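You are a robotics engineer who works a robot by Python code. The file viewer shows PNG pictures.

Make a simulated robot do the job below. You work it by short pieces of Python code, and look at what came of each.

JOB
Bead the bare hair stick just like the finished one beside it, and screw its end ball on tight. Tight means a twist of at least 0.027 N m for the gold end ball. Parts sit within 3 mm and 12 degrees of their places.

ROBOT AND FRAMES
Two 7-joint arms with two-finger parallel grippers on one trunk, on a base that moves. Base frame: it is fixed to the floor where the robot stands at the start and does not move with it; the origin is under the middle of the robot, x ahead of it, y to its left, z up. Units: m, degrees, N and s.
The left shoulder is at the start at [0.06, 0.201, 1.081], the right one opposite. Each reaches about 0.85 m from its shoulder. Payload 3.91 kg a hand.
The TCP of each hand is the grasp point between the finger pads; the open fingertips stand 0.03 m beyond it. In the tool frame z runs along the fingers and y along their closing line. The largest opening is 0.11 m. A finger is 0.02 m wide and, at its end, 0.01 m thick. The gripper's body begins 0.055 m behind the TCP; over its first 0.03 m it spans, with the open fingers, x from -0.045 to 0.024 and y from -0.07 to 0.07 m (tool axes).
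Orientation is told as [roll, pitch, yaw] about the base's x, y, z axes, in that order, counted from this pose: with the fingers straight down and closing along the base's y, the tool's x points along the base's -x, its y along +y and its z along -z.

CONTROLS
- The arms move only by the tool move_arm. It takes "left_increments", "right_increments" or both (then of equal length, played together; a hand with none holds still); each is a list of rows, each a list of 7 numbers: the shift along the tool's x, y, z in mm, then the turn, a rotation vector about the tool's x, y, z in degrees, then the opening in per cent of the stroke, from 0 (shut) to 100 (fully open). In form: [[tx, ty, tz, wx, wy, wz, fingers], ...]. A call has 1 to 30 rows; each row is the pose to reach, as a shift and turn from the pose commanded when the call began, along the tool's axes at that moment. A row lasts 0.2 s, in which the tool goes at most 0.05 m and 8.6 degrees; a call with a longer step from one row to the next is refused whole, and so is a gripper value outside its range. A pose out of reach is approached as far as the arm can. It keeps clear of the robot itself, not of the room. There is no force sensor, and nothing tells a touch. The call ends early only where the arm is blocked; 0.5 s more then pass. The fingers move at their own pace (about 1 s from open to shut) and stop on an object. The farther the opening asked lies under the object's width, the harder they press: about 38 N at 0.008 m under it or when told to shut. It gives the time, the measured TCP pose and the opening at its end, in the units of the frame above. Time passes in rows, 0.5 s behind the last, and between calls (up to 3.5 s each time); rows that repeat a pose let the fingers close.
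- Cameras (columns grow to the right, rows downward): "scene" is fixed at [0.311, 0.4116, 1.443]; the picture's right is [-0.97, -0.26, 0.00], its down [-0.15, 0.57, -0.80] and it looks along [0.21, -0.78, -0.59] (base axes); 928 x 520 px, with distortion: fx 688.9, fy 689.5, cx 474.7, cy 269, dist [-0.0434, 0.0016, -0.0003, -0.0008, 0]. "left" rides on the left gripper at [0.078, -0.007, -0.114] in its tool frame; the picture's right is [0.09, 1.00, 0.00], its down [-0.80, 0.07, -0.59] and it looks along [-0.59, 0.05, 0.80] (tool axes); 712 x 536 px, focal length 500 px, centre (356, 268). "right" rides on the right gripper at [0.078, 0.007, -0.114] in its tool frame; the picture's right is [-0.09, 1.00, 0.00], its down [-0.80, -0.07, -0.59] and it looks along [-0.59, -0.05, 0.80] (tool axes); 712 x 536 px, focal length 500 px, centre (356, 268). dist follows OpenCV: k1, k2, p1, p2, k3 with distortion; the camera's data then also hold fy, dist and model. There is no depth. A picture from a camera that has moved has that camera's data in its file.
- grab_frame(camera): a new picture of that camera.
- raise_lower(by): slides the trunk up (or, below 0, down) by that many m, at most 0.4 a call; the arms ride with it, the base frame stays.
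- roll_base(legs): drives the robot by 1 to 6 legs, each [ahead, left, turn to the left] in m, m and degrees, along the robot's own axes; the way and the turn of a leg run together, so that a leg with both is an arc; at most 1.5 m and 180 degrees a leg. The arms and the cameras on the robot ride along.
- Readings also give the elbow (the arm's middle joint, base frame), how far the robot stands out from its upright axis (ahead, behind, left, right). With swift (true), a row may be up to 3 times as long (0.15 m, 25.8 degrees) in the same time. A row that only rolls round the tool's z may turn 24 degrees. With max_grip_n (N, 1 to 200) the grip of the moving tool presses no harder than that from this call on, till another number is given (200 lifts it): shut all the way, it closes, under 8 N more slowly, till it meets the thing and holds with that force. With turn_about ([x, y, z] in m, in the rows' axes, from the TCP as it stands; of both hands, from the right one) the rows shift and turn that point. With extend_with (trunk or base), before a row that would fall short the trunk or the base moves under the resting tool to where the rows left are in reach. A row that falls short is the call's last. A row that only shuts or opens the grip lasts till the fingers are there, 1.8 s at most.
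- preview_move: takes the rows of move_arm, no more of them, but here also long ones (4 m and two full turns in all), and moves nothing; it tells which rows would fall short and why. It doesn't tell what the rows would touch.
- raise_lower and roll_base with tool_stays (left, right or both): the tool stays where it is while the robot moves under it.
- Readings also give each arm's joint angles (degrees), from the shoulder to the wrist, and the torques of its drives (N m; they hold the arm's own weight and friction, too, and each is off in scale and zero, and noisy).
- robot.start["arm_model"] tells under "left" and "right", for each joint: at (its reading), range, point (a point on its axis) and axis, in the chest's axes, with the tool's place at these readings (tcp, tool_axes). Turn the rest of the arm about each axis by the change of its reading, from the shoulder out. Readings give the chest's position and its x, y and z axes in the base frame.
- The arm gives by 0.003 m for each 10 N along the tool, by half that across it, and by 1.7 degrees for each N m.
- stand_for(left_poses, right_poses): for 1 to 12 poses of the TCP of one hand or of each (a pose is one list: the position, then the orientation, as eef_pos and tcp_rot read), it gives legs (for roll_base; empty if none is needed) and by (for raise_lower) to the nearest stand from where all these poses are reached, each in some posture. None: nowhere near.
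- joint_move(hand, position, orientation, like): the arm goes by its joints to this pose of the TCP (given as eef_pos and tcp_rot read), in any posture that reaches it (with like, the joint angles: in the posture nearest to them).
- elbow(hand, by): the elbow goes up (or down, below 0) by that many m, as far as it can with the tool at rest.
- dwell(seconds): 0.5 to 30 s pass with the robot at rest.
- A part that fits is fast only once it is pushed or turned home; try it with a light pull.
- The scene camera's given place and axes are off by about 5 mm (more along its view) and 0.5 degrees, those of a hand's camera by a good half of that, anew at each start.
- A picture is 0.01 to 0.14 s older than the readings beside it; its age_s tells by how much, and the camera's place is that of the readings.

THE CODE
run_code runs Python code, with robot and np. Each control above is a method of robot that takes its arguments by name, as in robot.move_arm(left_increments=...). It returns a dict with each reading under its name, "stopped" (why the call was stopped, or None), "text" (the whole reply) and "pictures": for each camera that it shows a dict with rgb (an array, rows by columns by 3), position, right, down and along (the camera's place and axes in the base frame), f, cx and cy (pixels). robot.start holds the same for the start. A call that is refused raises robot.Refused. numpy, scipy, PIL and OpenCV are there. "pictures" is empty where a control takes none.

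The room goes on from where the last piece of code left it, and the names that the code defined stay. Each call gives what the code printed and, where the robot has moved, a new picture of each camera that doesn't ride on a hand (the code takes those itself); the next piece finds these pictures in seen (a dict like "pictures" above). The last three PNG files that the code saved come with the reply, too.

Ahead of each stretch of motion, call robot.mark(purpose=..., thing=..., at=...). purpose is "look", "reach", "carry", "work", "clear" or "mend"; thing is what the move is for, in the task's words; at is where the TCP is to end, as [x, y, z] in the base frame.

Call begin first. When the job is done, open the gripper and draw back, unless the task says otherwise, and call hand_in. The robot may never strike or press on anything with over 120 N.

Request:
begin()

```text
The code runs in /workdir/runs/start0.
clock: 0.0
left_eef_pos: [0.3769, -0.0229, 1.127]
left_tcp_rot: [0.0, 0.1, -0.1]
left_finger_gap: 0.1103
left_joint angles: [-42.9, 27.2, 0.5, 89.6, -15.0, 77.7, 48.4]
left_joint torques: [-2.29, -9.33, 1.46, -6.23, -0.13, 0.1, 0.0]
left_elbow: [0.1759, 0.2095, 1.3977]
right_eef_pos: [0.328, -0.3964, 1.1879]
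right_tcp_rot: [0.1, 0.1, 0.1]
right_finger_gap: 0.1102
right_joint angles: [20.2, -5.7, 4.1, 91.3, -18.8, 88.7, -16.6]
right_joint torques: [-1.47, -6.5, 2.6, -5.79, -0.04, 0.09, 0.0]
right_elbow: [0.0277, -0.3079, 1.3995]
trunk travel left (down, up): [-0.525, 0.065]
robot x, y, heading: [-0.0024, 0.0, -0.1]
stands out: [0.43, 0.287, 0.298, 0.466]
chest position: [0.0018, -0.0018, 1.0803]
chest axes: [[1.0, 0.0, -0.0012], [0.0, 1.0, 0.0009], [0.0012, -0.0009, 1.0]]
at 0 s; pictures: scene
```

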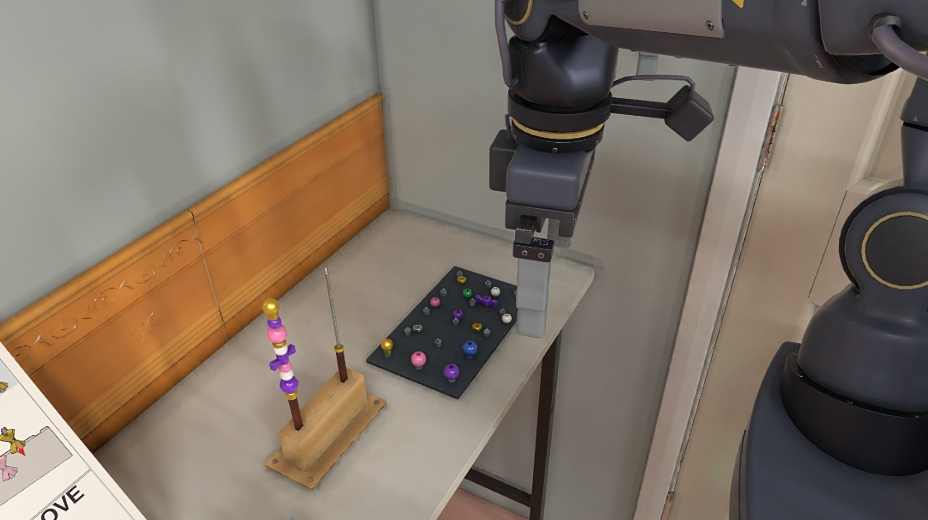

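```python
import numpy as np, cv2, json
from PIL import Image
print(robot.start.keys())
for k,v in robot.start.items():
    if k not in('pictures','text'): print(k, v)
P={}
for c in ['scene','left','right']:
    r=robot.grab_frame(camera=c)
    p=r['pictures'][c]; P[c]=p
    print(c,{k:v for k,v in p.items() if k!='rgb'})
Image.fromarray(P['left']['rgb']).save('l0.png')
Image.fromarray(P['right']['rgb']).save('r0.png')
im=Image.fromarray(P['scene']['rgb']).crop((240,240,560,500)).resize((1280,1040),Image.LANCZOS); im.save('s0.png')
```

```text
dict_keys(['stopped', 'text', 'clock', 'left_eef_pos', 'left_tcp_rot', 'left_finger_gap', 'left_joint angles', 'left_joint torques', 'left_elbow', 'right_eef_pos', 'right_tcp_rot', 'right_finger_gap', 'right_joint angles', 'right_joint torques', 'right_elbow', 'trunk travel left (down, up)', 'robot x, y, heading', 'stands out', 'chest position', 'chest axes', 'pictures', 'arm_model'])
stopped None
clock 0.0
left_eef_pos [0.3769, -0.0229, 1.127]
left_tcp_rot [0.0, 0.1, -0.1]
left_finger_gap 0.1103
left_joint angles [-42.9, 27.2, 0.5, 89.6, -15.0, 77.7, 48.4]
left_joint torques [-2.29, -9.33, 1.46, -6.23, -0.13, 0.1, 0.0]
left_elbow [0.1759, 0.2095, 1.3977]
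right_eef_pos [0.328, -0.3964, 1.1879]
right_tcp_rot [0.1, 0.1, 0.1]
right_finger_gap 0.1102
right_joint angles [20.2, -5.7, 4.1, 91.3, -18.8, 88.7, -16.6]
right_joint torques [-1.47, -6.5, 2.6, -5.79, -0.04, 0.09, 0.0]
right_elbow [0.0277, -0.3079, 1.3995]
trunk travel left (down, up) [-0.525, 0.065]
robot x, y, heading [-0.0024, 0.0, -0.1]
stands out [0.43, 0.287, 0.298, 0.466]
chest position [0.0018, -0.0018, 1.0803]
chest axes [[1.0, 0.0, -0.0012], [0.0, 1.0, 0.0009], [0.0012, -0.0009, 1.0]]
arm_model {'left': {'at': [-42.87, 27.16, 0.46, 89.6, -15.01, 77.72, 48.39], 'range': [[-129.0, 129.0], [-84.0, 118.0], [-147.0, 147.0], [2.0, 152.0], [-164.0, 164.0], [-115.0, 115.0], [-172.0, 172.0]], 'point': [[0.0589, 0.147, -0.151], [0.0587, 0.2023, 0.0001], [0.0925, 0.2038, 0.0957], [0.1714, 0.2071, 0.3187], [0.2362, 0.1342, 0.2977], [0.374, -0.0208, 0.2528], [0.3741, -0.0209, 0.1828]], 'axis': [[-0.0011, 0.3437, 0.9391], [0.6806, 0.6883, -0.2511], [-0.3334, -0.0142, -0.9427], [0.6858, 0.6824, -0.2529], [-0.6492, 0.7307, 0.2113], [0.7476, 0.6642, 0.0003], [-0.0012, 0.001, 1.0]], 'slides': [False, False, False, False, False, False, False], 'tcp': [0.3742, -0.021, 0.0478], 'tool_axes': [[-1.0, -0.0001, -0.0012], [-0.0001, 1.0, -0.001], [0.0012, -0.001, -1.0]]}, 'right': {'at': [20.19, -5.75, 4.08, 91.32, -18.81, 88.72, -16.63], 'range': [[-129.0, 129.0], [-84.0, 118.0], [-147.0, 147.0], [2.0, 152.0], [-164.0, 164.0], [-115.0, 115.0], [-172.0, 172.0]], 'point': [[0.0589, -0.1454, -0.1508], [0.0587, -0.2005, 0.0005], [0.0491, -0.2317, 0.0965], [0.0266, -0.3045, 0.3204], [0.1222, -0.3331, 0.3183], [0.3255, -0.3938, 0.3139], [0.3255, -0.3939, 0.2439]], 'axis': [[0.0011, 0.3421, -0.9397], [0.3447, 0.8819, 0.3215], [-0.0951, -0.3079, 0.9467], [0.2774, 0.9051, 0.3223], [0.958, -0.2861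, -0.0211], [0.2862, 0.9582, -0.0002], [0.0012, -0.0005, -1.0]], 'slides': [False, False, False, False, False, False, False], 'tcp': [0.3257, -0.3939, 0.1089], 'tool_axes': [[-1.0, 0.0001, -0.0012], [0.0001, 1.0, -0.0005], [0.0012, -0.0005, -1.0]]}}
scene {'position': array([0.311 , 0.4116, 1.443 ]), 'right': array([-0.9657, -0.2595,  0.    ]), 'down': array([-0.1541,  0.5733, -0.8047]), 'along': array([ 0.2088, -0.7771, -0.5937]), 'f': 688.9, 'cx': 474.7, 'cy': 269.0, 'fy': 689.5, 'dist': array([-0.0434,  0.0016, -0.0003, -0.0008,  0.    ]), 'model': 'radial', 'age_s': 0.054}
left {'position': array([ 0.2982, -0.0303,  1.2424]), 'right': array([-0.0891,  0.996 ,  0.0015]), 'down': array([0.8012, 0.0709, 0.5942]), 'along': array([ 0.5918,  0.0541, -0.8043]), 'f': 500.4, 'cx': 356.0, 'cy': 268.0, 'age_s': 0.033}
right {'position': array([ 0.2506, -0.3902,  1.3017]), 'right': array([0.0873, 0.9962, 0.0019]), 'down': array([ 0.8013, -0.0713,  0.5939]), 'along': array([ 0.5918, -0.0503, -0.8045]), 'f': 500.4, 'cx': 356.0, 'cy': 268.0, 'age_s': 0.048}
at 0 s; pictures: l0.png, r0.png, s0.png
```

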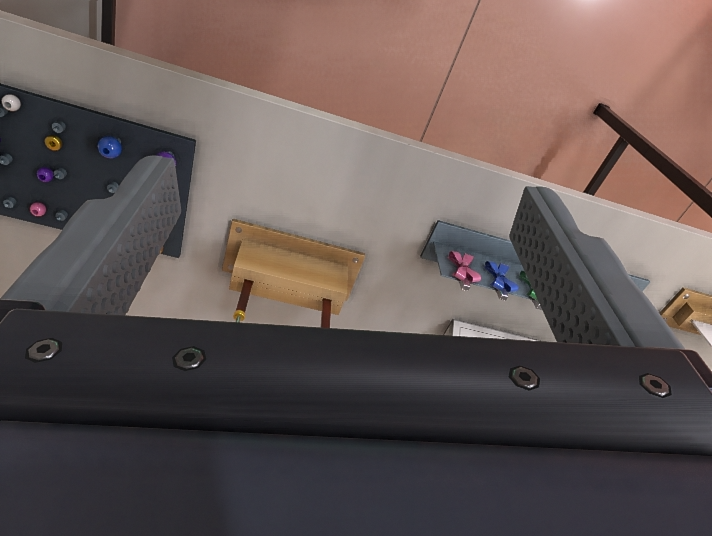

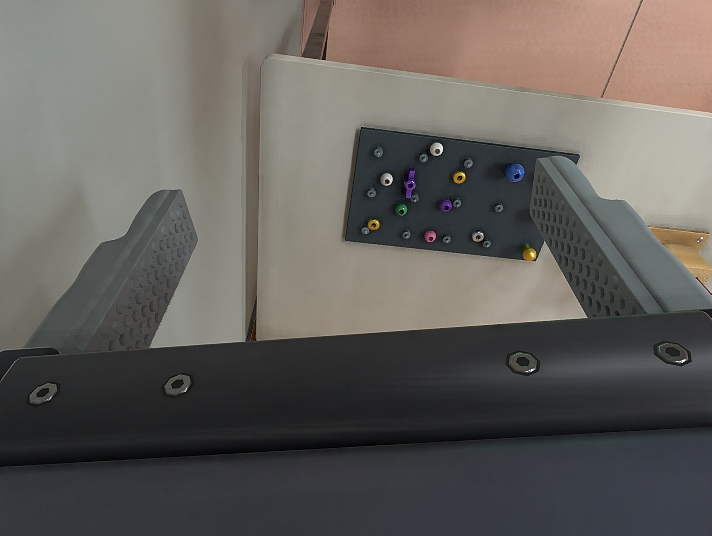

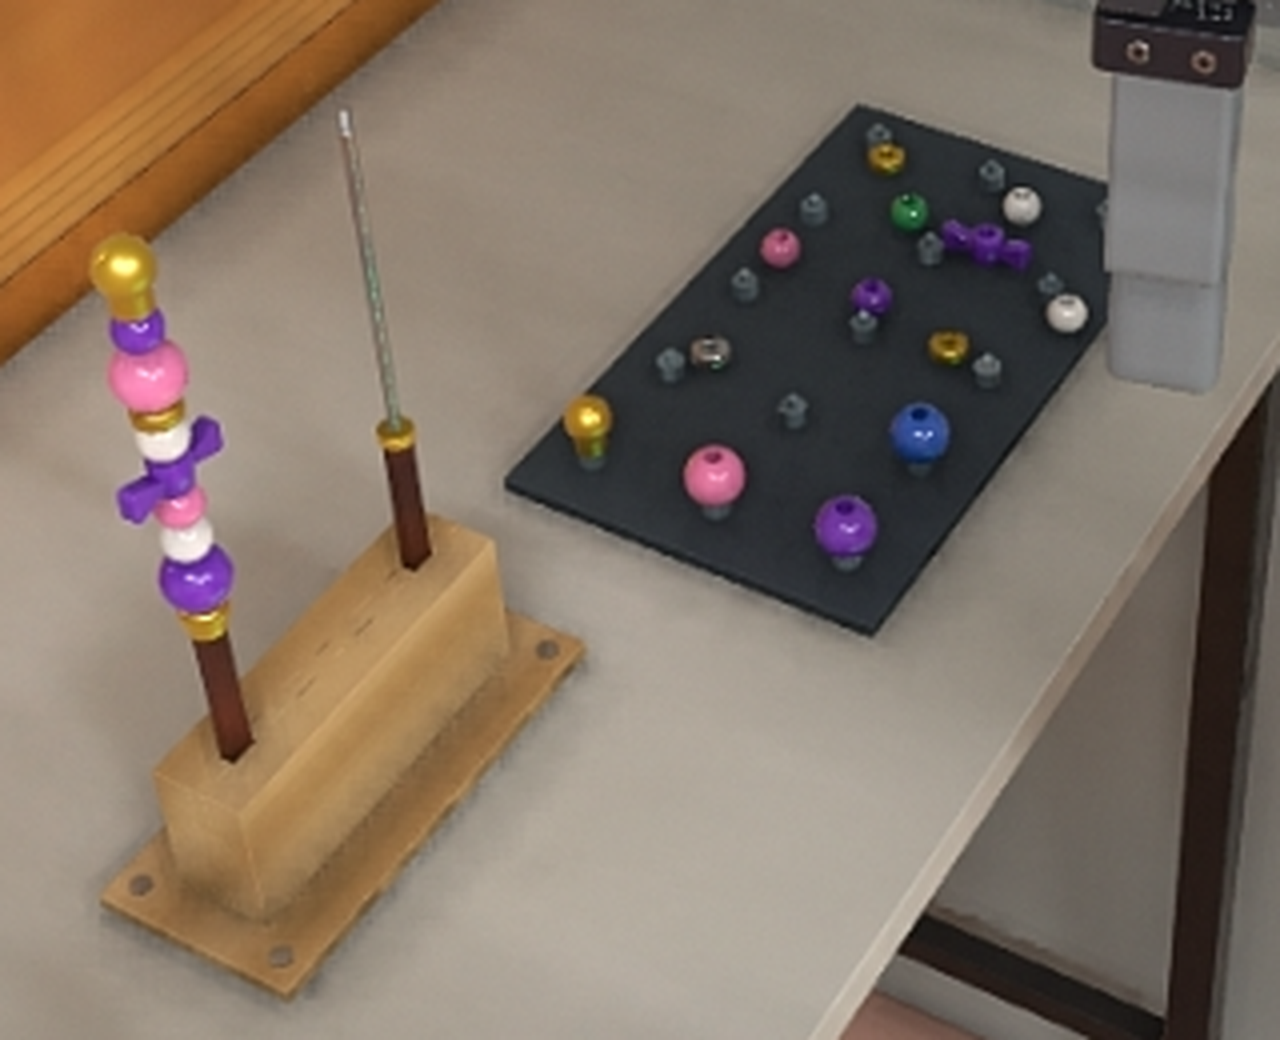

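```python
def crop(p,box,s,name):
    rgb=p['rgb'] if isinstance(p,dict) else p
    im=Image.fromarray(rgb).crop(box); im=im.resize((im.width*s,im.height*s),Image.BICUBIC); im.save(name); return im
crop(P['scene'],(250,255,370,440),7,'a.png')
crop(P['right'],(335,115,595,275),5,'b.png')
crop(P['left'],(0,70,380,340),4,'c.png')
```

```text
at 0 s; pictures: a.png, b.png, c.png
```

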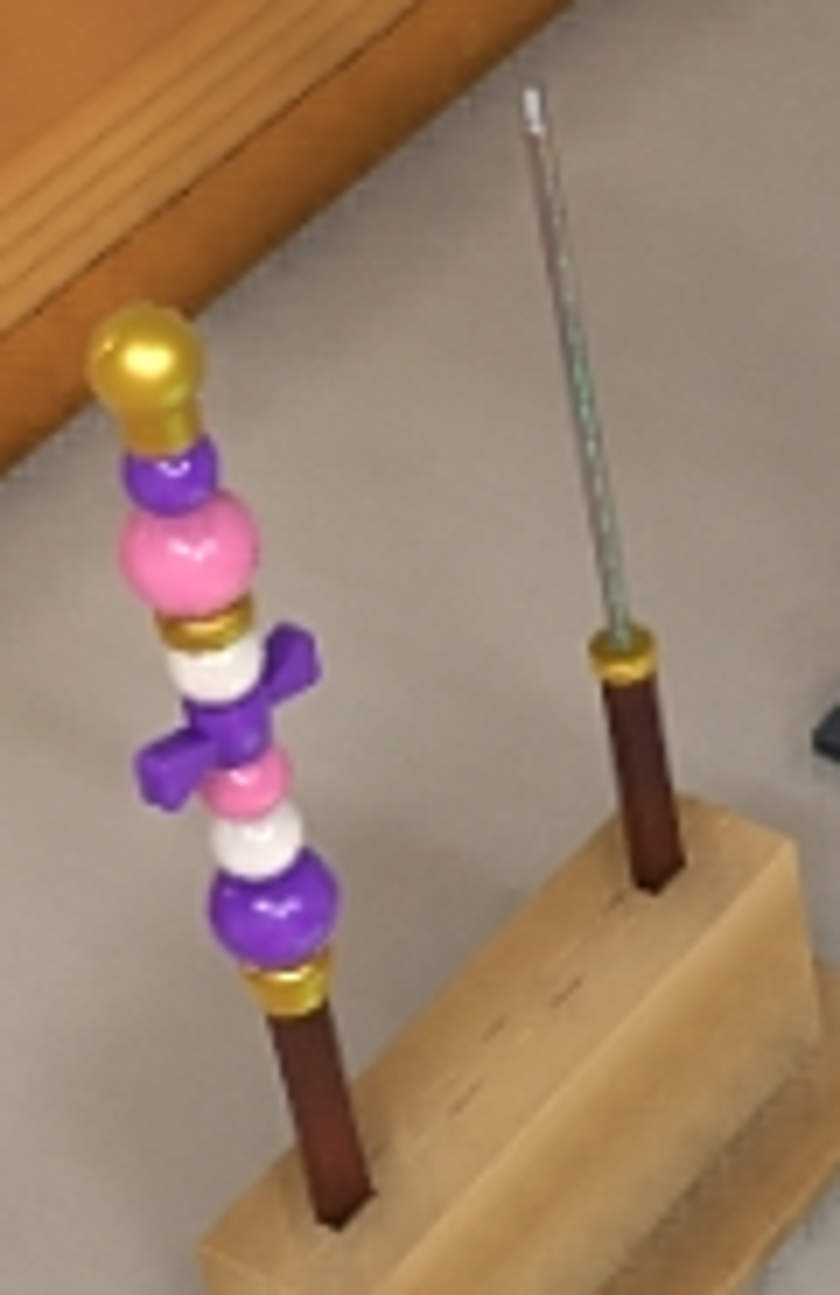

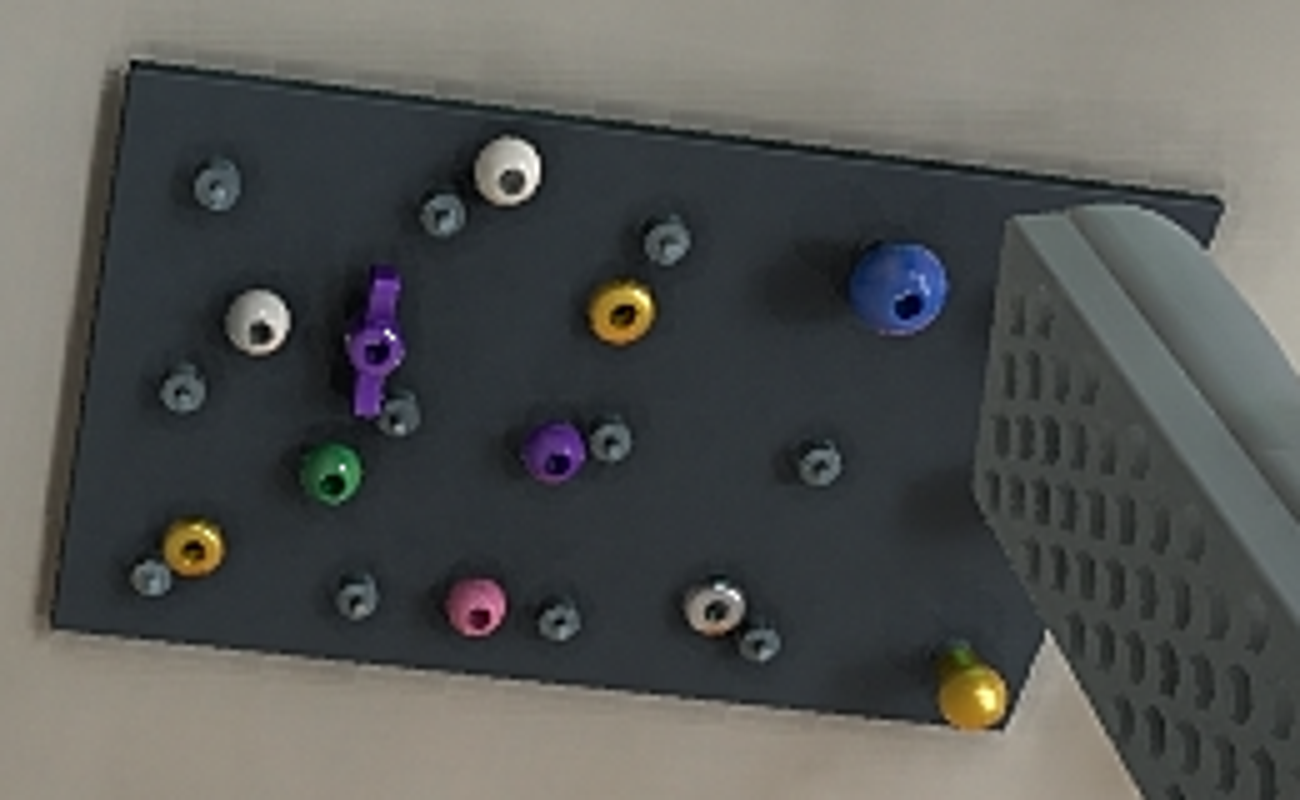

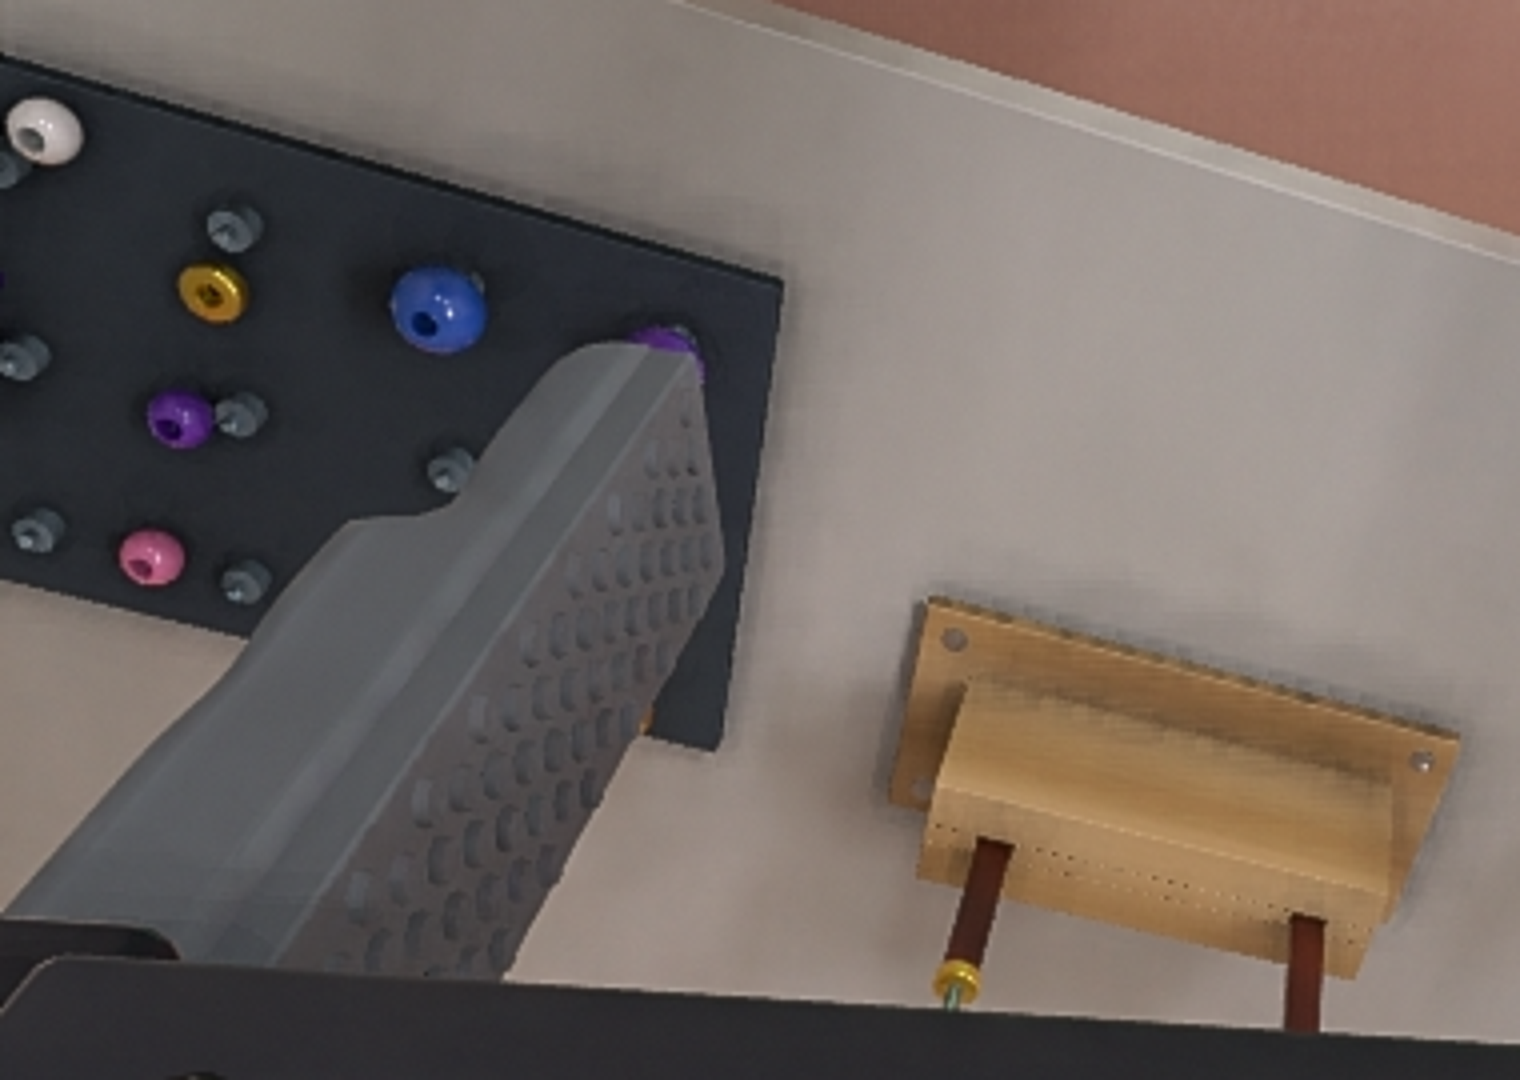

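```python
from scipy.spatial.transform import Rotation as Rot
from scipy.optimize import least_squares
np.set_printoptions(precision=4,suppress=True,linewidth=160)
def camR(p):
    R=np.array([p['right'],p['down'],p['along']],float).T
    U,_,Vt=np.linalg.svd(R); return U@Vt
def proj(p,X):
    X=np.atleast_2d(X); c=(X-p['position'])@camR(p)
    x=c[:,0]/c[:,2]; y=c[:,1]/c[:,2]
    if 'dist' in p:
        k1,k2,p1,p2,k3=p['dist']; r2=x*x+y*y; d=1+k1*r2+k2*r2*r2+k3*r2**3
        x,y=x*d+2*p1*x*y+p2*(r2+2*x*x), y*d+p1*(r2+2*y*y)+2*p2*x*y
    o=np.stack([p['cx']+p['f']*x,p['cy']+p.get('fy',p['f'])*y],1)
    return o[0] if len(o)==1 else o
def ray(p,uv):
    K=np.array([[p['f'],0,p['cx']],[0,p.get('fy',p['f']),p['cy']],[0,0,1]])
    n=cv2.undistortPoints(np.array([[uv]],float),K,np.array(p.get('dist',np.zeros(5)),float))[0,0]
    d=camR(p)@np.array([n[0],n[1],1]); return d/np.linalg.norm(d)
def tri(obs):
    A=np.zeros((3,3));b=np.zeros(3)
    for p,uv in obs:
        d=ray(p,uv);M=np.eye(3)-np.outer(d,d);A+=M;b+=M@p['position']
    X=np.linalg.solve(A,b)
    return X,[np.round(proj(p,X)-uv,1) for p,uv in obs]
def onz(p,uv,z):
    d=ray(p,uv); return p['position']+d*(z-p['position'][2])/d[2]
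S=lambda u,v:(240+u/4-.5,240+v/4-.5)
Rr=lambda u,v:(335+u/5-.5,115+v/5-.5)
L=lambda u,v:(u/4-.5,70+v/4-.5)
pts={
'white1':dict(scene=S(1067,313),right=Rr(508,171),left=L(45,131)),
'white2':dict(scene=S(1022,205),right=Rr(258,322)),
'gold1':dict(scene=S(949,347),right=Rr(622,311),left=L(212,293)),
'gold2':dict(scene=S(886,158),right=Rr(194,547)),
'blue':dict(scene=S(920,433),right=Rr(898,288),left=L(438,309)),
'purpS':dict(scene=S(872,296),right=Rr(554,452),left=L(180,419)),
'pinkS':dict(scene=S(780,247),right=Rr(476,607),left=L(152,557)),
'green':dict(scene=S(909,212),right=Rr(331,474)),
'silver':dict(scene=S(711,352),right=Rr(715,607)),
'bow':dict(scene=S(987,244),right=Rr(376,346)),
'ball':dict(scene=S(588,417),right=Rr(973,696)),
'matA':dict(scene=S(858,104),right=Rr(53,627)),
'matB':dict(scene=S(506,485),left=L(718,750)),
'matC':dict(scene=S(873,628),right=Rr(1225,203),left=L(783,287)),
'collar':dict(scene=S(396,435),left=L(957,983)),
'scr1':dict(scene=S(547,650),left=L(954,639)),
'scr2':dict(scene=S(280,956),left=L(1422,761)),
'pegA':dict(scene=S(793,408),right=Rr(820,465),left=L(448,472)),
'pegB':dict(scene=S(987,368),right=Rr(667,244),left=L(231,231)),
}
for k,o in pts.items():
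    X,e=tri([(P[c],uv) for c,uv in o.items()]); print(k,X,e)
```

```text
white1 [ 0.4664 -0.322   0.8036] [array([-3.3,  0.4]), array([ 1.7, -2.5]), array([-5.5, -2.3])]
white2 [ 0.4942 -0.3777  0.8073] [array([-1.6, -1.1]), array([ 0.2, -2.7])]
gold1 [ 0.5026 -0.2966  0.8011] [array([-3. ,  0.2]), array([ 1.6, -2. ]), array([-4.5, -2. ])]
gold2 [ 0.5516 -0.3953  0.805 ] [array([-1.3, -1.1]), array([ 0.2, -2.2])]
blue [ 0.4972 -0.2401  0.8118] [array([-2.8,  0.3]), array([ 1.8, -1.9]), array([-4.2, -1.8])]
purpS [ 0.5346 -0.3112  0.8048] [array([-2.6,  0.6]), array([ 1.7, -1.8]), array([-5. , -1.3])]
pinkS [ 0.5745 -0.3288  0.805 ] [array([-2.3,  0.7]), array([ 1.6, -1.8]), array([-4.9, -0.6])]
green [ 0.5337 -0.3632  0.8069] [array([-1.4, -1.1]), array([ 0.2, -2.4])]
silver [ 0.5807 -0.2739  0.8025] [array([-1.3, -1. ]), array([ 0.2, -1.9])]
bow [ 0.5016 -0.3523  0.8073] [array([-1.9, -1.4]), array([ 0.3, -3.2])]
ball [ 0.6025 -0.2154  0.8174] [array([-0.7, -0.6]), array([ 0.1, -1.1])]
matA [ 0.5729 -0.4303  0.8018] [array([-1.1, -1. ]), array([ 0.2, -2. ])]
matB [ 0.6226 -0.1909  0.8034] [array([-0.3, -0.3]), array([ 0.2, -0.5])]
matC [ 0.4921 -0.1664  0.7952] [array([-2.7,  0.4]), array([ 2.1, -1.5]), array([-3.7, -1.8])]
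collar [ 0.6127 -0.1092  0.9008] [array([0.2, 0.2]), array([-0.1,  0.3])]
scr1 [ 0.5826 -0.1265  0.8024] [array([-0.2, -0.2]), array([ 0.1, -0.3])]
scr2 [ 0.6141 -0.0025  0.7981] [array([0., 0.]), array([-0.,  0.])]
pegA [ 0.5448 -0.2506  0.8024] [array([-2.4,  0.3]), array([ 1.6, -1.7]), array([-3.8, -1. ])]
pegB [ 0.4867 -0.2877  0.8024] [array([-3.1,  0.3]), array([ 1.7, -2.3]), array([-4.7, -1.9])]
at 0 s; pictures: none, as the robot has not moved
```

```python
fr=[robot.grab_frame(camera='scene')['pictures']['scene']['rgb'].astype(float) for i in range(6)]
sc=np.mean(fr,0).astype(np.uint8)
a=crop(sc,(270,365,312,412),20,'t.png'); b=crop(sc,(319,325,361,372),20,'t.png')
im=Image.new('RGB',(1680,940)); im.paste(a,(0,0)); im.paste(b,(840,0)); im.save('a.png')
crop(sc,(255,290,310,385),12,'b.png')
crop(sc,(360,260,530,400),8,'c.png')
```

```text
at 0 s; pictures: a.png, b.png, c.png
```

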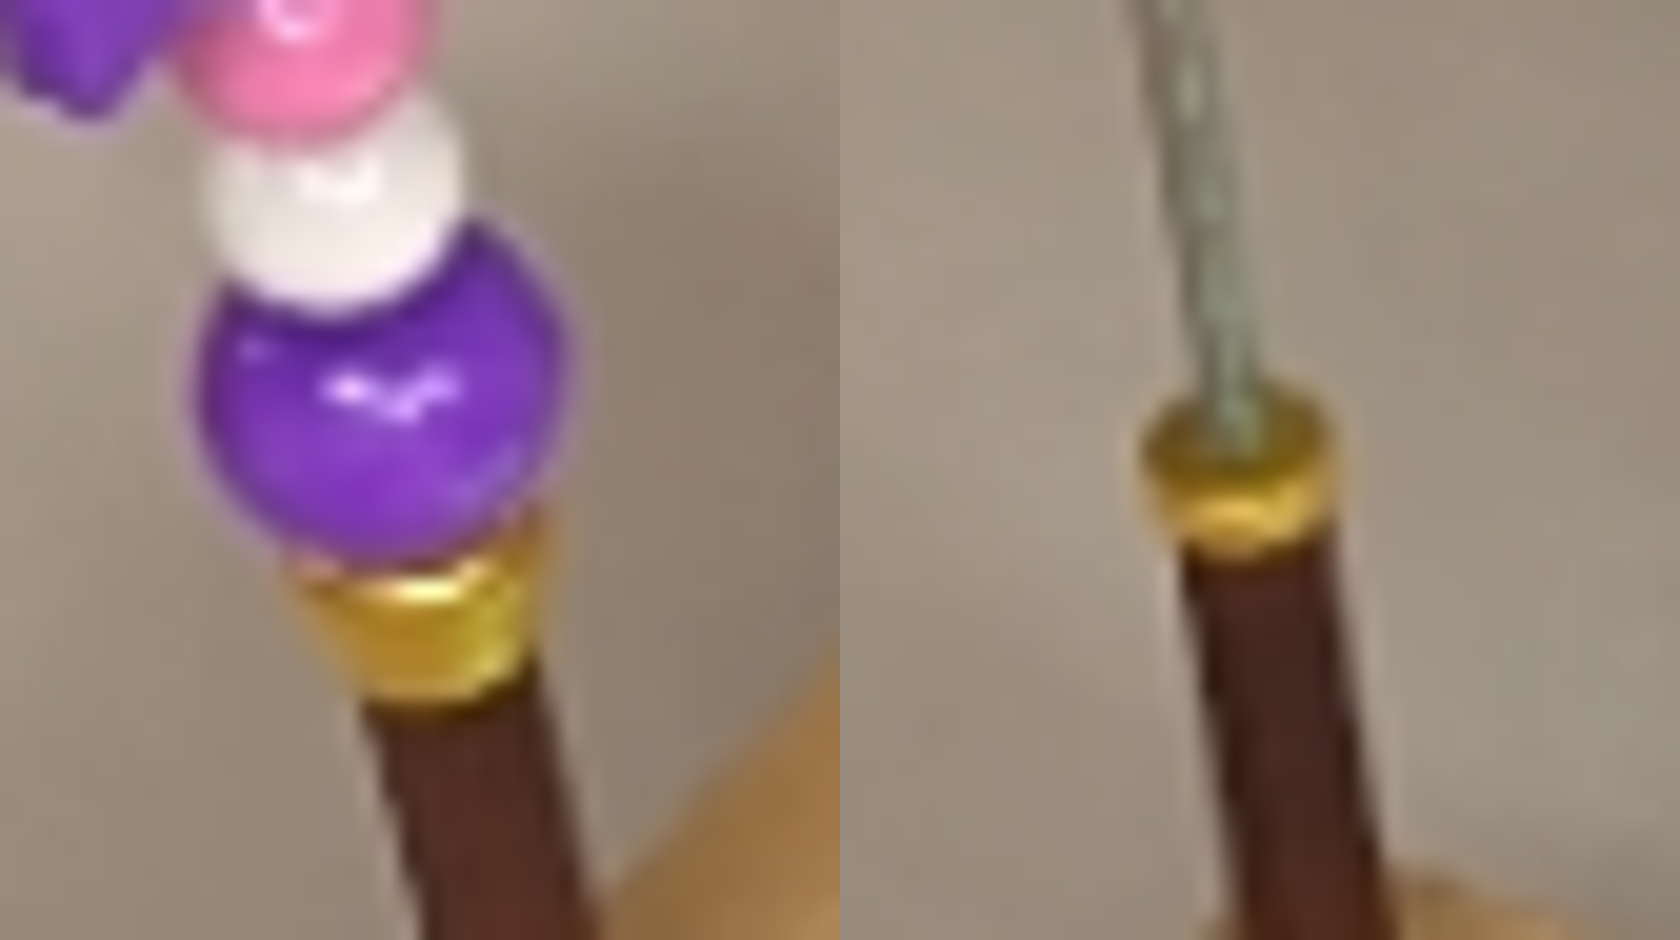

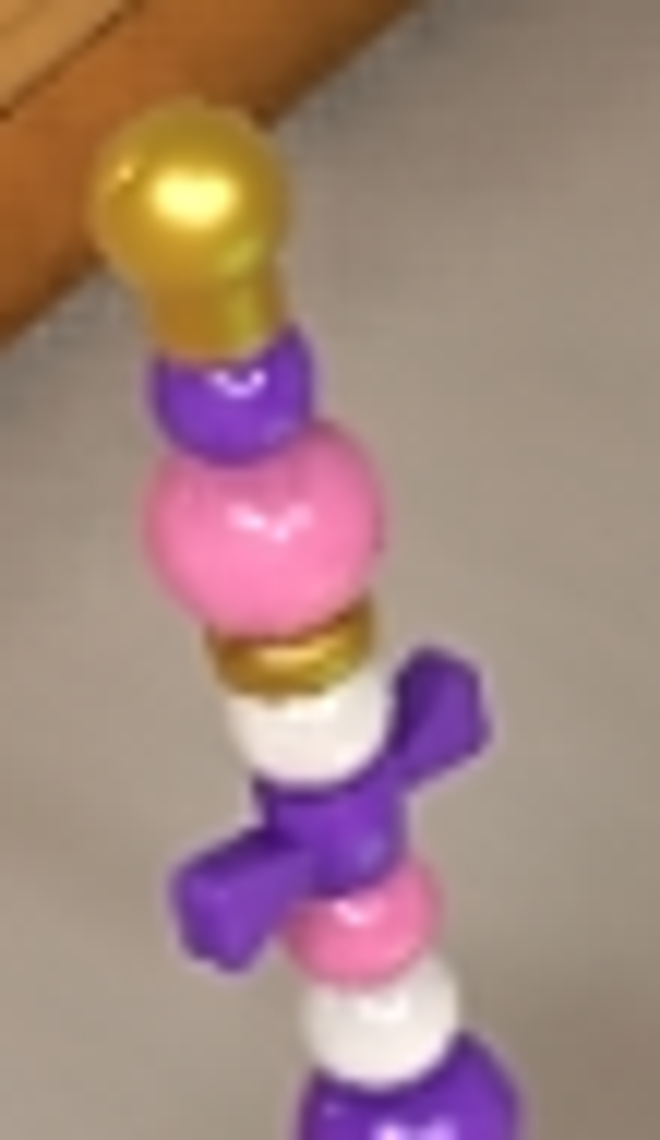

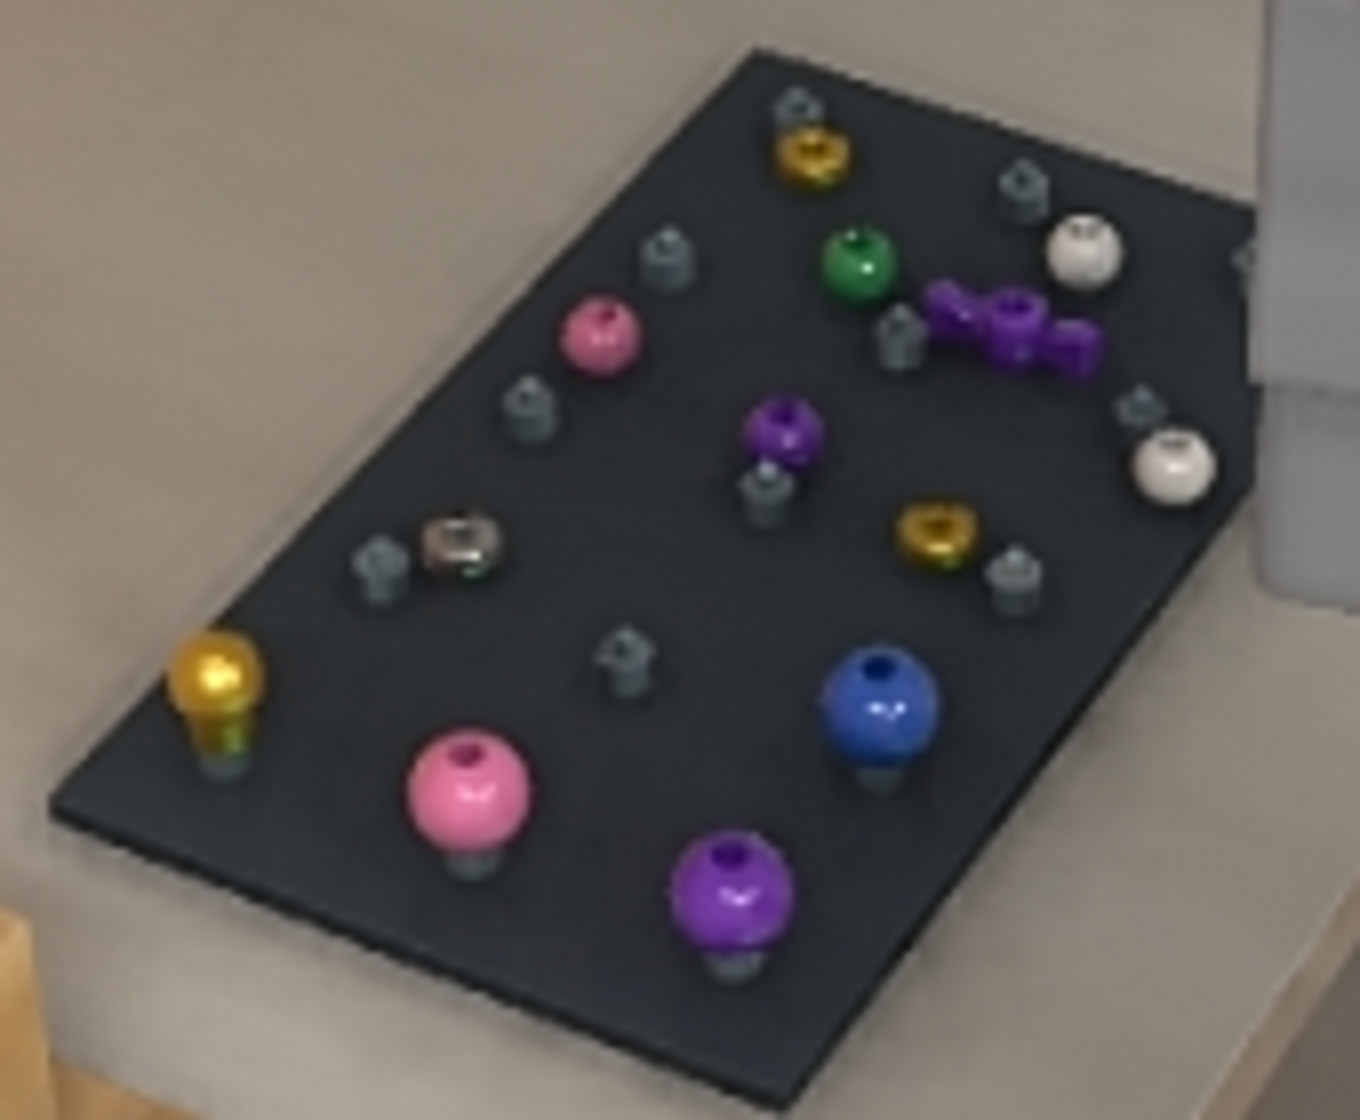

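```python
S8=lambda u,v:(360+u/8-.5,260+v/8-.5)
S7=lambda u,v:(250+u/7-.5,255+v/7-.5)
views={'s0':('scene',P['scene']),'l0':('left',P['left']),'r0':('right',P['right'])}
OBS={} # (view,name)->(uv,sigma)
def add(v,d,f=lambda u,v:(u,v),sig=0.4):
    for k,uv in d.items(): OBS[(v,k)]=(np.array(f(*uv),float),sig)
add('s0',dict(white1=(1174,466),white2=(1084,252),gold1=(938,535),gold2=(813,157),blue=(880,705),purpS=(784,434),pinkS=(601,335),green=(859,263),silver=(461,543),ball=(216,677),pinkB=(469,790),purpB=(732,891),matA=(757,48),matB=(50,800),matC=(785,1100)),S8)
add('r0',dict(white1=(508,171),white2=(258,322),gold1=(622,311),gold2=(194,547),blue=(898,288),purpS=(554,452),pinkS=(476,607),green=(331,474),silver=(715,607),ball=(973,696),matA=(53,627),matC=(1225,205),matB=(1200,0)),Rr)
del OBS[('r0','matB')]
add('l0',dict(white1=(45,131),gold1=(212,293),blue=(438,309),purpS=(180,419),pinkS=(152,557),matB=(718,750),matC=(783,287),collar=(957,983),scr1=(954,639),scr2=(1422,761)),L)
add('s0',dict(collar=(396,435),scr1=(547,650),scr2=(280,956)),S)
def corr(p,c):
    R=camR(p); q=dict(p); q['position']=p['position']+R@c[:3]
    R2=R@Rot.from_rotvec(c[3:6]).as_matrix(); q['right'],q['down'],q['along']=R2.T; return q
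CAL={c:np.zeros(6) for c in('scene','left','right')}; LM={}; VN={}
def BA(pn=0.0002,rn=0.03,verbose=True):
    global LM
    cnt={}
    for (v,k) in OBS: cnt[k]=cnt.get(k,0)+1
    names=[k for k in cnt if cnt[k]>=2]
    vs=[v for v in views if views[v][0]!='scene' and any(vv==v for vv,k in OBS)]
    X0=[tri([(corr(views[v][1],CAL[views[v][0]]),OBS[(v,kk)][0]) for v,kk in OBS if kk==k])[0] for k in names]
    cams=['scene','left','right']
    x0=np.concatenate([CAL[c] for c in cams]+[np.zeros(6*len(vs))]+X0)
    pr={'scene':np.r_[.004,.004,.007,np.radians([.4]*3)],'left':np.r_[.002,.002,.003,np.radians([.25]*3)]}; pr['right']=pr['left']
    byv={v:[k for vv,k in OBS if vv==v and k in names] for v in views}
    def res(x,det=False):
        r=[];X=x[18+6*len(vs):].reshape(-1,3);D={}
        for i,c in enumerate(cams): r.append(x[6*i:6*i+6]/pr[c])
        for v,(c,p) in views.items():
            if not byv[v]: continue
            cc=x[6*cams.index(c):][:6].copy()
            if v in vs:
                n=x[18+6*vs.index(v):][:6]; cc+=n; r.append(n/np.r_[[pn]*3,np.radians([rn]*3)])
            q=corr(p,cc); e=np.atleast_2d(proj(q,X[[names.index(k) for k in byv[v]]]))-np.array([OBS[(v,k)][0] for k in byv[v]])
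            D[v]=dict(zip(byv[v],e)); r.append((e/np.array([OBS[(v,k)][1] for k in byv[v]])[:,None]).ravel())
        return D if det else np.concatenate(r)
    s=least_squares(res,x0,x_scale=1e-3,loss='soft_l1',f_scale=2)
    for i,c in enumerate(cams): CAL[c]=s.x[6*i:6*i+6]
    for i,v in enumerate(vs): VN[v]=s.x[18+6*i:][:6]
    LM=dict(zip(names,s.x[18+6*len(vs):].reshape(-1,3)))
    cov=np.linalg.inv(s.jac.T@s.jac); sd=np.sqrt(np.diag(cov))
    if verbose:
        for i,c in enumerate(cams): print(c,CAL[c][:3]*1e3,np.degrees(CAL[c][3:]),'sd',np.round(sd[6*i:6*i+3]*1e3,2),np.round(np.degrees(sd[6*i+3:6*i+6]),2))
        for i,k in enumerate(names): print(k,LM[k],np.round(sd[18+6*len(vs)+3*i:][:3]*1e3,2))
        for v,d in res(s.x,True).items():
            e=np.array(list(d.values())); print(v,'rms',np.sqrt((e**2).mean()).round(2),{k:np.round(x,1) for k,x in d.items() if np.abs(x).max()>1}, (np.round(VN[v][:3]*1e3,2),np.round(np.degrees(VN[v][3:]),3)) if v in VN else '')
BA()
def C(v): 
    c,p=views[v]; return corr(p,CAL[c]+VN.get(v,0))
pegs_r=[(217,183),(442,212),(667,240),(183,388),(398,412),(610,438),(820,461),(151,576),(357,596),(559,618),(760,641)]
zm=np.mean([LM[k][2] for k in('matA','matB','matC')]); print(zm)
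pegs=np.array([onz(C('r0'),Rr(*u),zm+0.005) for u in pegs_r]); print(pegs)
for k in('pinkB','purpB'): print(k,onz(C('s0'),OBS[('s0',k)][0],LM['blue'][2]))
d=ray(C('s0'),S7(532,88)); o=C('s0')['position']; t=(LM['collar'][:2]-o[:2])@d[:2]/(d[:2]@d[:2]); print('tip',o+t*d)
```

```text
scene [-2.6595  1.738   3.7788] [-0.1222 -0.3715 -0.3392] sd [3.45 3.1  5.27] [0.22 0.23 0.25]
left [-0.1625 -0.1607 -1.1171] [-0.1109 -0.0206 -0.0368] sd [1.79 1.72 2.44] [0.21 0.21 0.17]
right [ 0.0064 -0.0328 -0.6784] [0.0524 0.0012 0.1339] sd [1.94 1.78 2.37] [0.2  0.23 0.18]
white1 [ 0.4708 -0.3226  0.7983] [2.94 2.45 5.01]
white2 [ 0.501  -0.3775  0.7988] [3.24 2.75 5.29]
gold1 [ 0.5072 -0.297   0.7959] [3.15 2.39 5.04]
gold2 [ 0.5594 -0.3956  0.7959] [3.71 2.96 5.43]
blue [ 0.5015 -0.2398  0.8072] [3.04 2.2  4.81]
purpS [ 0.5398 -0.3119  0.7989] [3.39 2.47 5.09]
pinkS [ 0.5802 -0.3298  0.7988] [3.72 2.6  5.2 ]
green [ 0.5407 -0.3629  0.799 ] [3.5  2.72 5.26]
silver [ 0.5876 -0.2721  0.7956] [3.71 2.41 5.12]
ball [ 0.609  -0.2127  0.8108] [3.78 2.29 4.91]
matA [ 0.5814 -0.4314  0.792 ] [3.98 3.26 5.63]
matB [ 0.6344 -0.1969  0.7905] [3.99 2.4  5.1 ]
matC [ 0.4963 -0.1654  0.7904] [3.01 2.15 4.93]
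collar [ 0.6228 -0.112   0.8907] [3.69 2.17 4.08]
scr1 [ 0.5923 -0.1301  0.79  ] [3.61 2.3  4.93]
scr2 [ 0.6215 -0.0022  0.7894] [3.77 2.69 4.85]
s0 rms 0.1 {} 
l0 rms 0.11 {} (array([-0., -0., -0.]), array([-0.002, -0.   , -0.001]))
r0 rms 0.07 {} (array([ 0., -0., -0.]), array([0.001, 0.   , 0.002]))
0.790960838686957
[[ 0.4689 -0.3845  0.796 ]
 [ 0.48   -0.3365  0.796 ]
 [ 0.4909 -0.2877  0.796 ]
 [ 0.5173 -0.3952  0.796 ]
 [ 0.5278 -0.3469  0.796 ]
 [ 0.5389 -0.2986  0.796 ]
 [ 0.5494 -0.2502  0.796 ]
 [ 0.5664 -0.4064  0.796 ]
 [ 0.5765 -0.3577  0.796 ]
 [ 0.5873 -0.3094  0.796 ]
 [ 0.5984 -0.2607  0.796 ]]
pinkB [ 0.5609 -0.2022  0.8072]
purpB [ 0.5125 -0.1916  0.8072]
tip [ 0.6228 -0.112   1.0075]
at 0 s; pictures: none, as the robot has not moved
```

```python
R0=np.diag([-1.,1,-1])
def Rof(rpy): return Rot.from_euler('xyz',rpy,degrees=True).as_matrix()@R0
ST={'last':robot.start}
def toolpose(p,c='right'):
    # tool pose from the (finer) camera data of a hand picture
    Rt=camR(p)@RCT[c].T; return p['position']-Rt@PCT[c],Rt
def cur(): 
    r=ST['last']; return np.array(r['right_eef_pos']),Rof(r['right_tcp_rot'])
CMD={'p':np.array(robot.start['right_eef_pos']),'R':Rof([0.1,0.1,0.1]),'g':100.}
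def rows_for(poses):
    p0,Rc=CMD['p'],CMD['R']; rows=[]
    for p,R,g in poses:
        rows.append([*(Rc.T@(p-p0)*1e3),*np.degrees(Rot.from_matrix(Rc.T@R).as_rotvec()),float(g)])
    return [[float(x) for x in r] for r in rows]
def path(wps,v=0.18,w=35.,nmin=2,blend=0.03,gspan=(0,1)):
    # wps: list of (pos,yaw or rpy,gap_m); a smooth path through them with rounded corners
    ps=[CMD['p']]+[np.array(a[0],float) for a in wps]
    Rs=[CMD['R']]+[Rof([0,0,a[1]]) if np.isscalar(a[1]) else (a[1] if np.ndim(a[1])==2 else Rof(a[1])) for a in wps]
    gs=[CMD['g']]+[a[2]/0.11*100 for a in wps]
    rv=[Rot.from_matrix(Rs[i+1]@Rs[i].T).as_rotvec() for i in range(len(wps))]
    T=[max(np.linalg.norm(ps[i+1]-ps[i])/v,np.degrees(np.linalg.norm(rv[i]))/w,1e-3) for i in range(len(wps))]
    cT=np.r_[0,np.cumsum(T)]; n=int(min(30,max(nmin,np.ceil(cT[-1]*1.25/0.2+1))))
    def at(t):
        t=np.clip(t,0,cT[-1]); i=min(np.searchsorted(cT,t,side='right')-1,len(T)-1); s=(t-cT[i])/T[i]
        return ps[i]+s*(ps[i+1]-ps[i]),Rot.from_rotvec(s*rv[i]).as_matrix()@Rs[i],gs[i]+s*(gs[i+1]-gs[i])
    out=[]
    for k in range(1,n+1):
        u=k/n; a=0.25
        s=(u*u/(2*a) if u<a else (u-a/2 if u<1-a else 1-a-(1-u)**2/(2*a)))/(1-a)
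        t=s*cT[-1]; p,R,g=at(t); h=min(blend/v,t,cT[-1]-t)
        if h>0 and len(wps)>1: p=np.mean([at(t+x)[0] for x in np.linspace(-h,h,9)],0)
        out.append((p,R,g))
    return out
def run(poses,**kw):
    r=robot.move_arm(right_increments=rows_for(poses),**kw); ST['last']=r
    CMD['p'],CMD['R'],CMD['g']=poses[-1]
    print('t',r['clock'],'pos',r['right_eef_pos'],'err',np.round((np.array(r['right_eef_pos'])-CMD['p'])*1e3,1),'rot',r['right_tcp_rot'],'gap',r['right_finger_gap'],'stopped',r['stopped'],'q',r['right_joint angles'])
    if r['stopped']: print(r['text']); raise RuntimeError('stopped')
    return r
def snap(name,c='right',n=1):
    ps=[robot.grab_frame(camera=c)['pictures'][c] for i in range(n)]
    p=ps[-1]
    if n>1: p['rgb']=np.mean([q['rgb'].astype(float) for q in ps],0).round().astype(np.uint8)
    views[name]=(c,p); return p
ps=path([((0.47,-0.318,1.0),-24,0.07)])
print(len(ps)); print(robot.preview_move(right_increments=rows_for(ps))['text'])
robot.mark(purpose='reach',thing='gold spacer',at=[0.507,-0.297,0.822])
r=run(ps); print(r['text']); print(r['pictures'].keys())
p=snap('r1',n=3); print({k:v for k,v in p.items() if k!='rgb'})
crop(p,(0,0,712,536),2,'a.png')
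```

```text
10
every row is in reach
t 3.6 pos [0.4684, -0.3178, 1.0008] err [-1.6  0.2  0.8] rot [0.1, 0.0, -24.2] gap 0.07 stopped None q [12.5, 24.2, 4.4, 94.6, -24.9, 60.3, 28.0]
clock: 3.6
left_eef_pos: [0.3768, -0.0231, 1.1273]
left_tcp_rot: [0.1, 0.1, -0.1]
left_finger_gap: 0.1103
left_joint angles: [-43.0, 27.1, 0.5, 89.6, -15.0, 77.9, 48.5]
left_joint torques: [-2.36, -9.41, 1.59, -5.71, -0.12, 0.07, 0.05]
left_elbow: [0.1759, 0.2095, 1.3977]
right_eef_pos: [0.4684, -0.3178, 1.0008]
right_tcp_rot: [0.1, 0.0, -24.2]
right_finger_gap: 0.07
right_joint angles: [12.5, 24.2, 4.4, 94.6, -24.9, 60.3, 28.0]
right_joint torques: [-4.07, -12.41, 3.16, -4.56, -0.03, 0.17, 0.03]
right_elbow: [0.1942, -0.335, 1.3597]
right joints allow a turn about the tool's z of: [200.0, -220.0]
trunk travel left (down, up): [-0.525, 0.065]
robot x, y, heading: [-0.0024, 0.0, -0.1]
stands out: [0.516, 0.287, 0.298, 0.4]
chest position: [0.0024, -0.0008, 1.0808]
chest axes: [[1.0, 0.0, -0.0017], [0.0, 1.0, 0.0008], [0.0017, -0.0008, 1.0]]
dict_keys([])
{'position': array([ 0.3999, -0.2815,  1.1144]), 'right': array([0.4898, 0.8719, 0.0048]), 'down': array([ 0.6994, -0.3962,  0.5948]), 'along': array([ 0.5205, -0.2879, -0.8038]), 'f': 500.4, 'cx': 356.0, 'cy': 268.0, 'age_s': 0.032}
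at 4 s; pictures: scene, a.png
```

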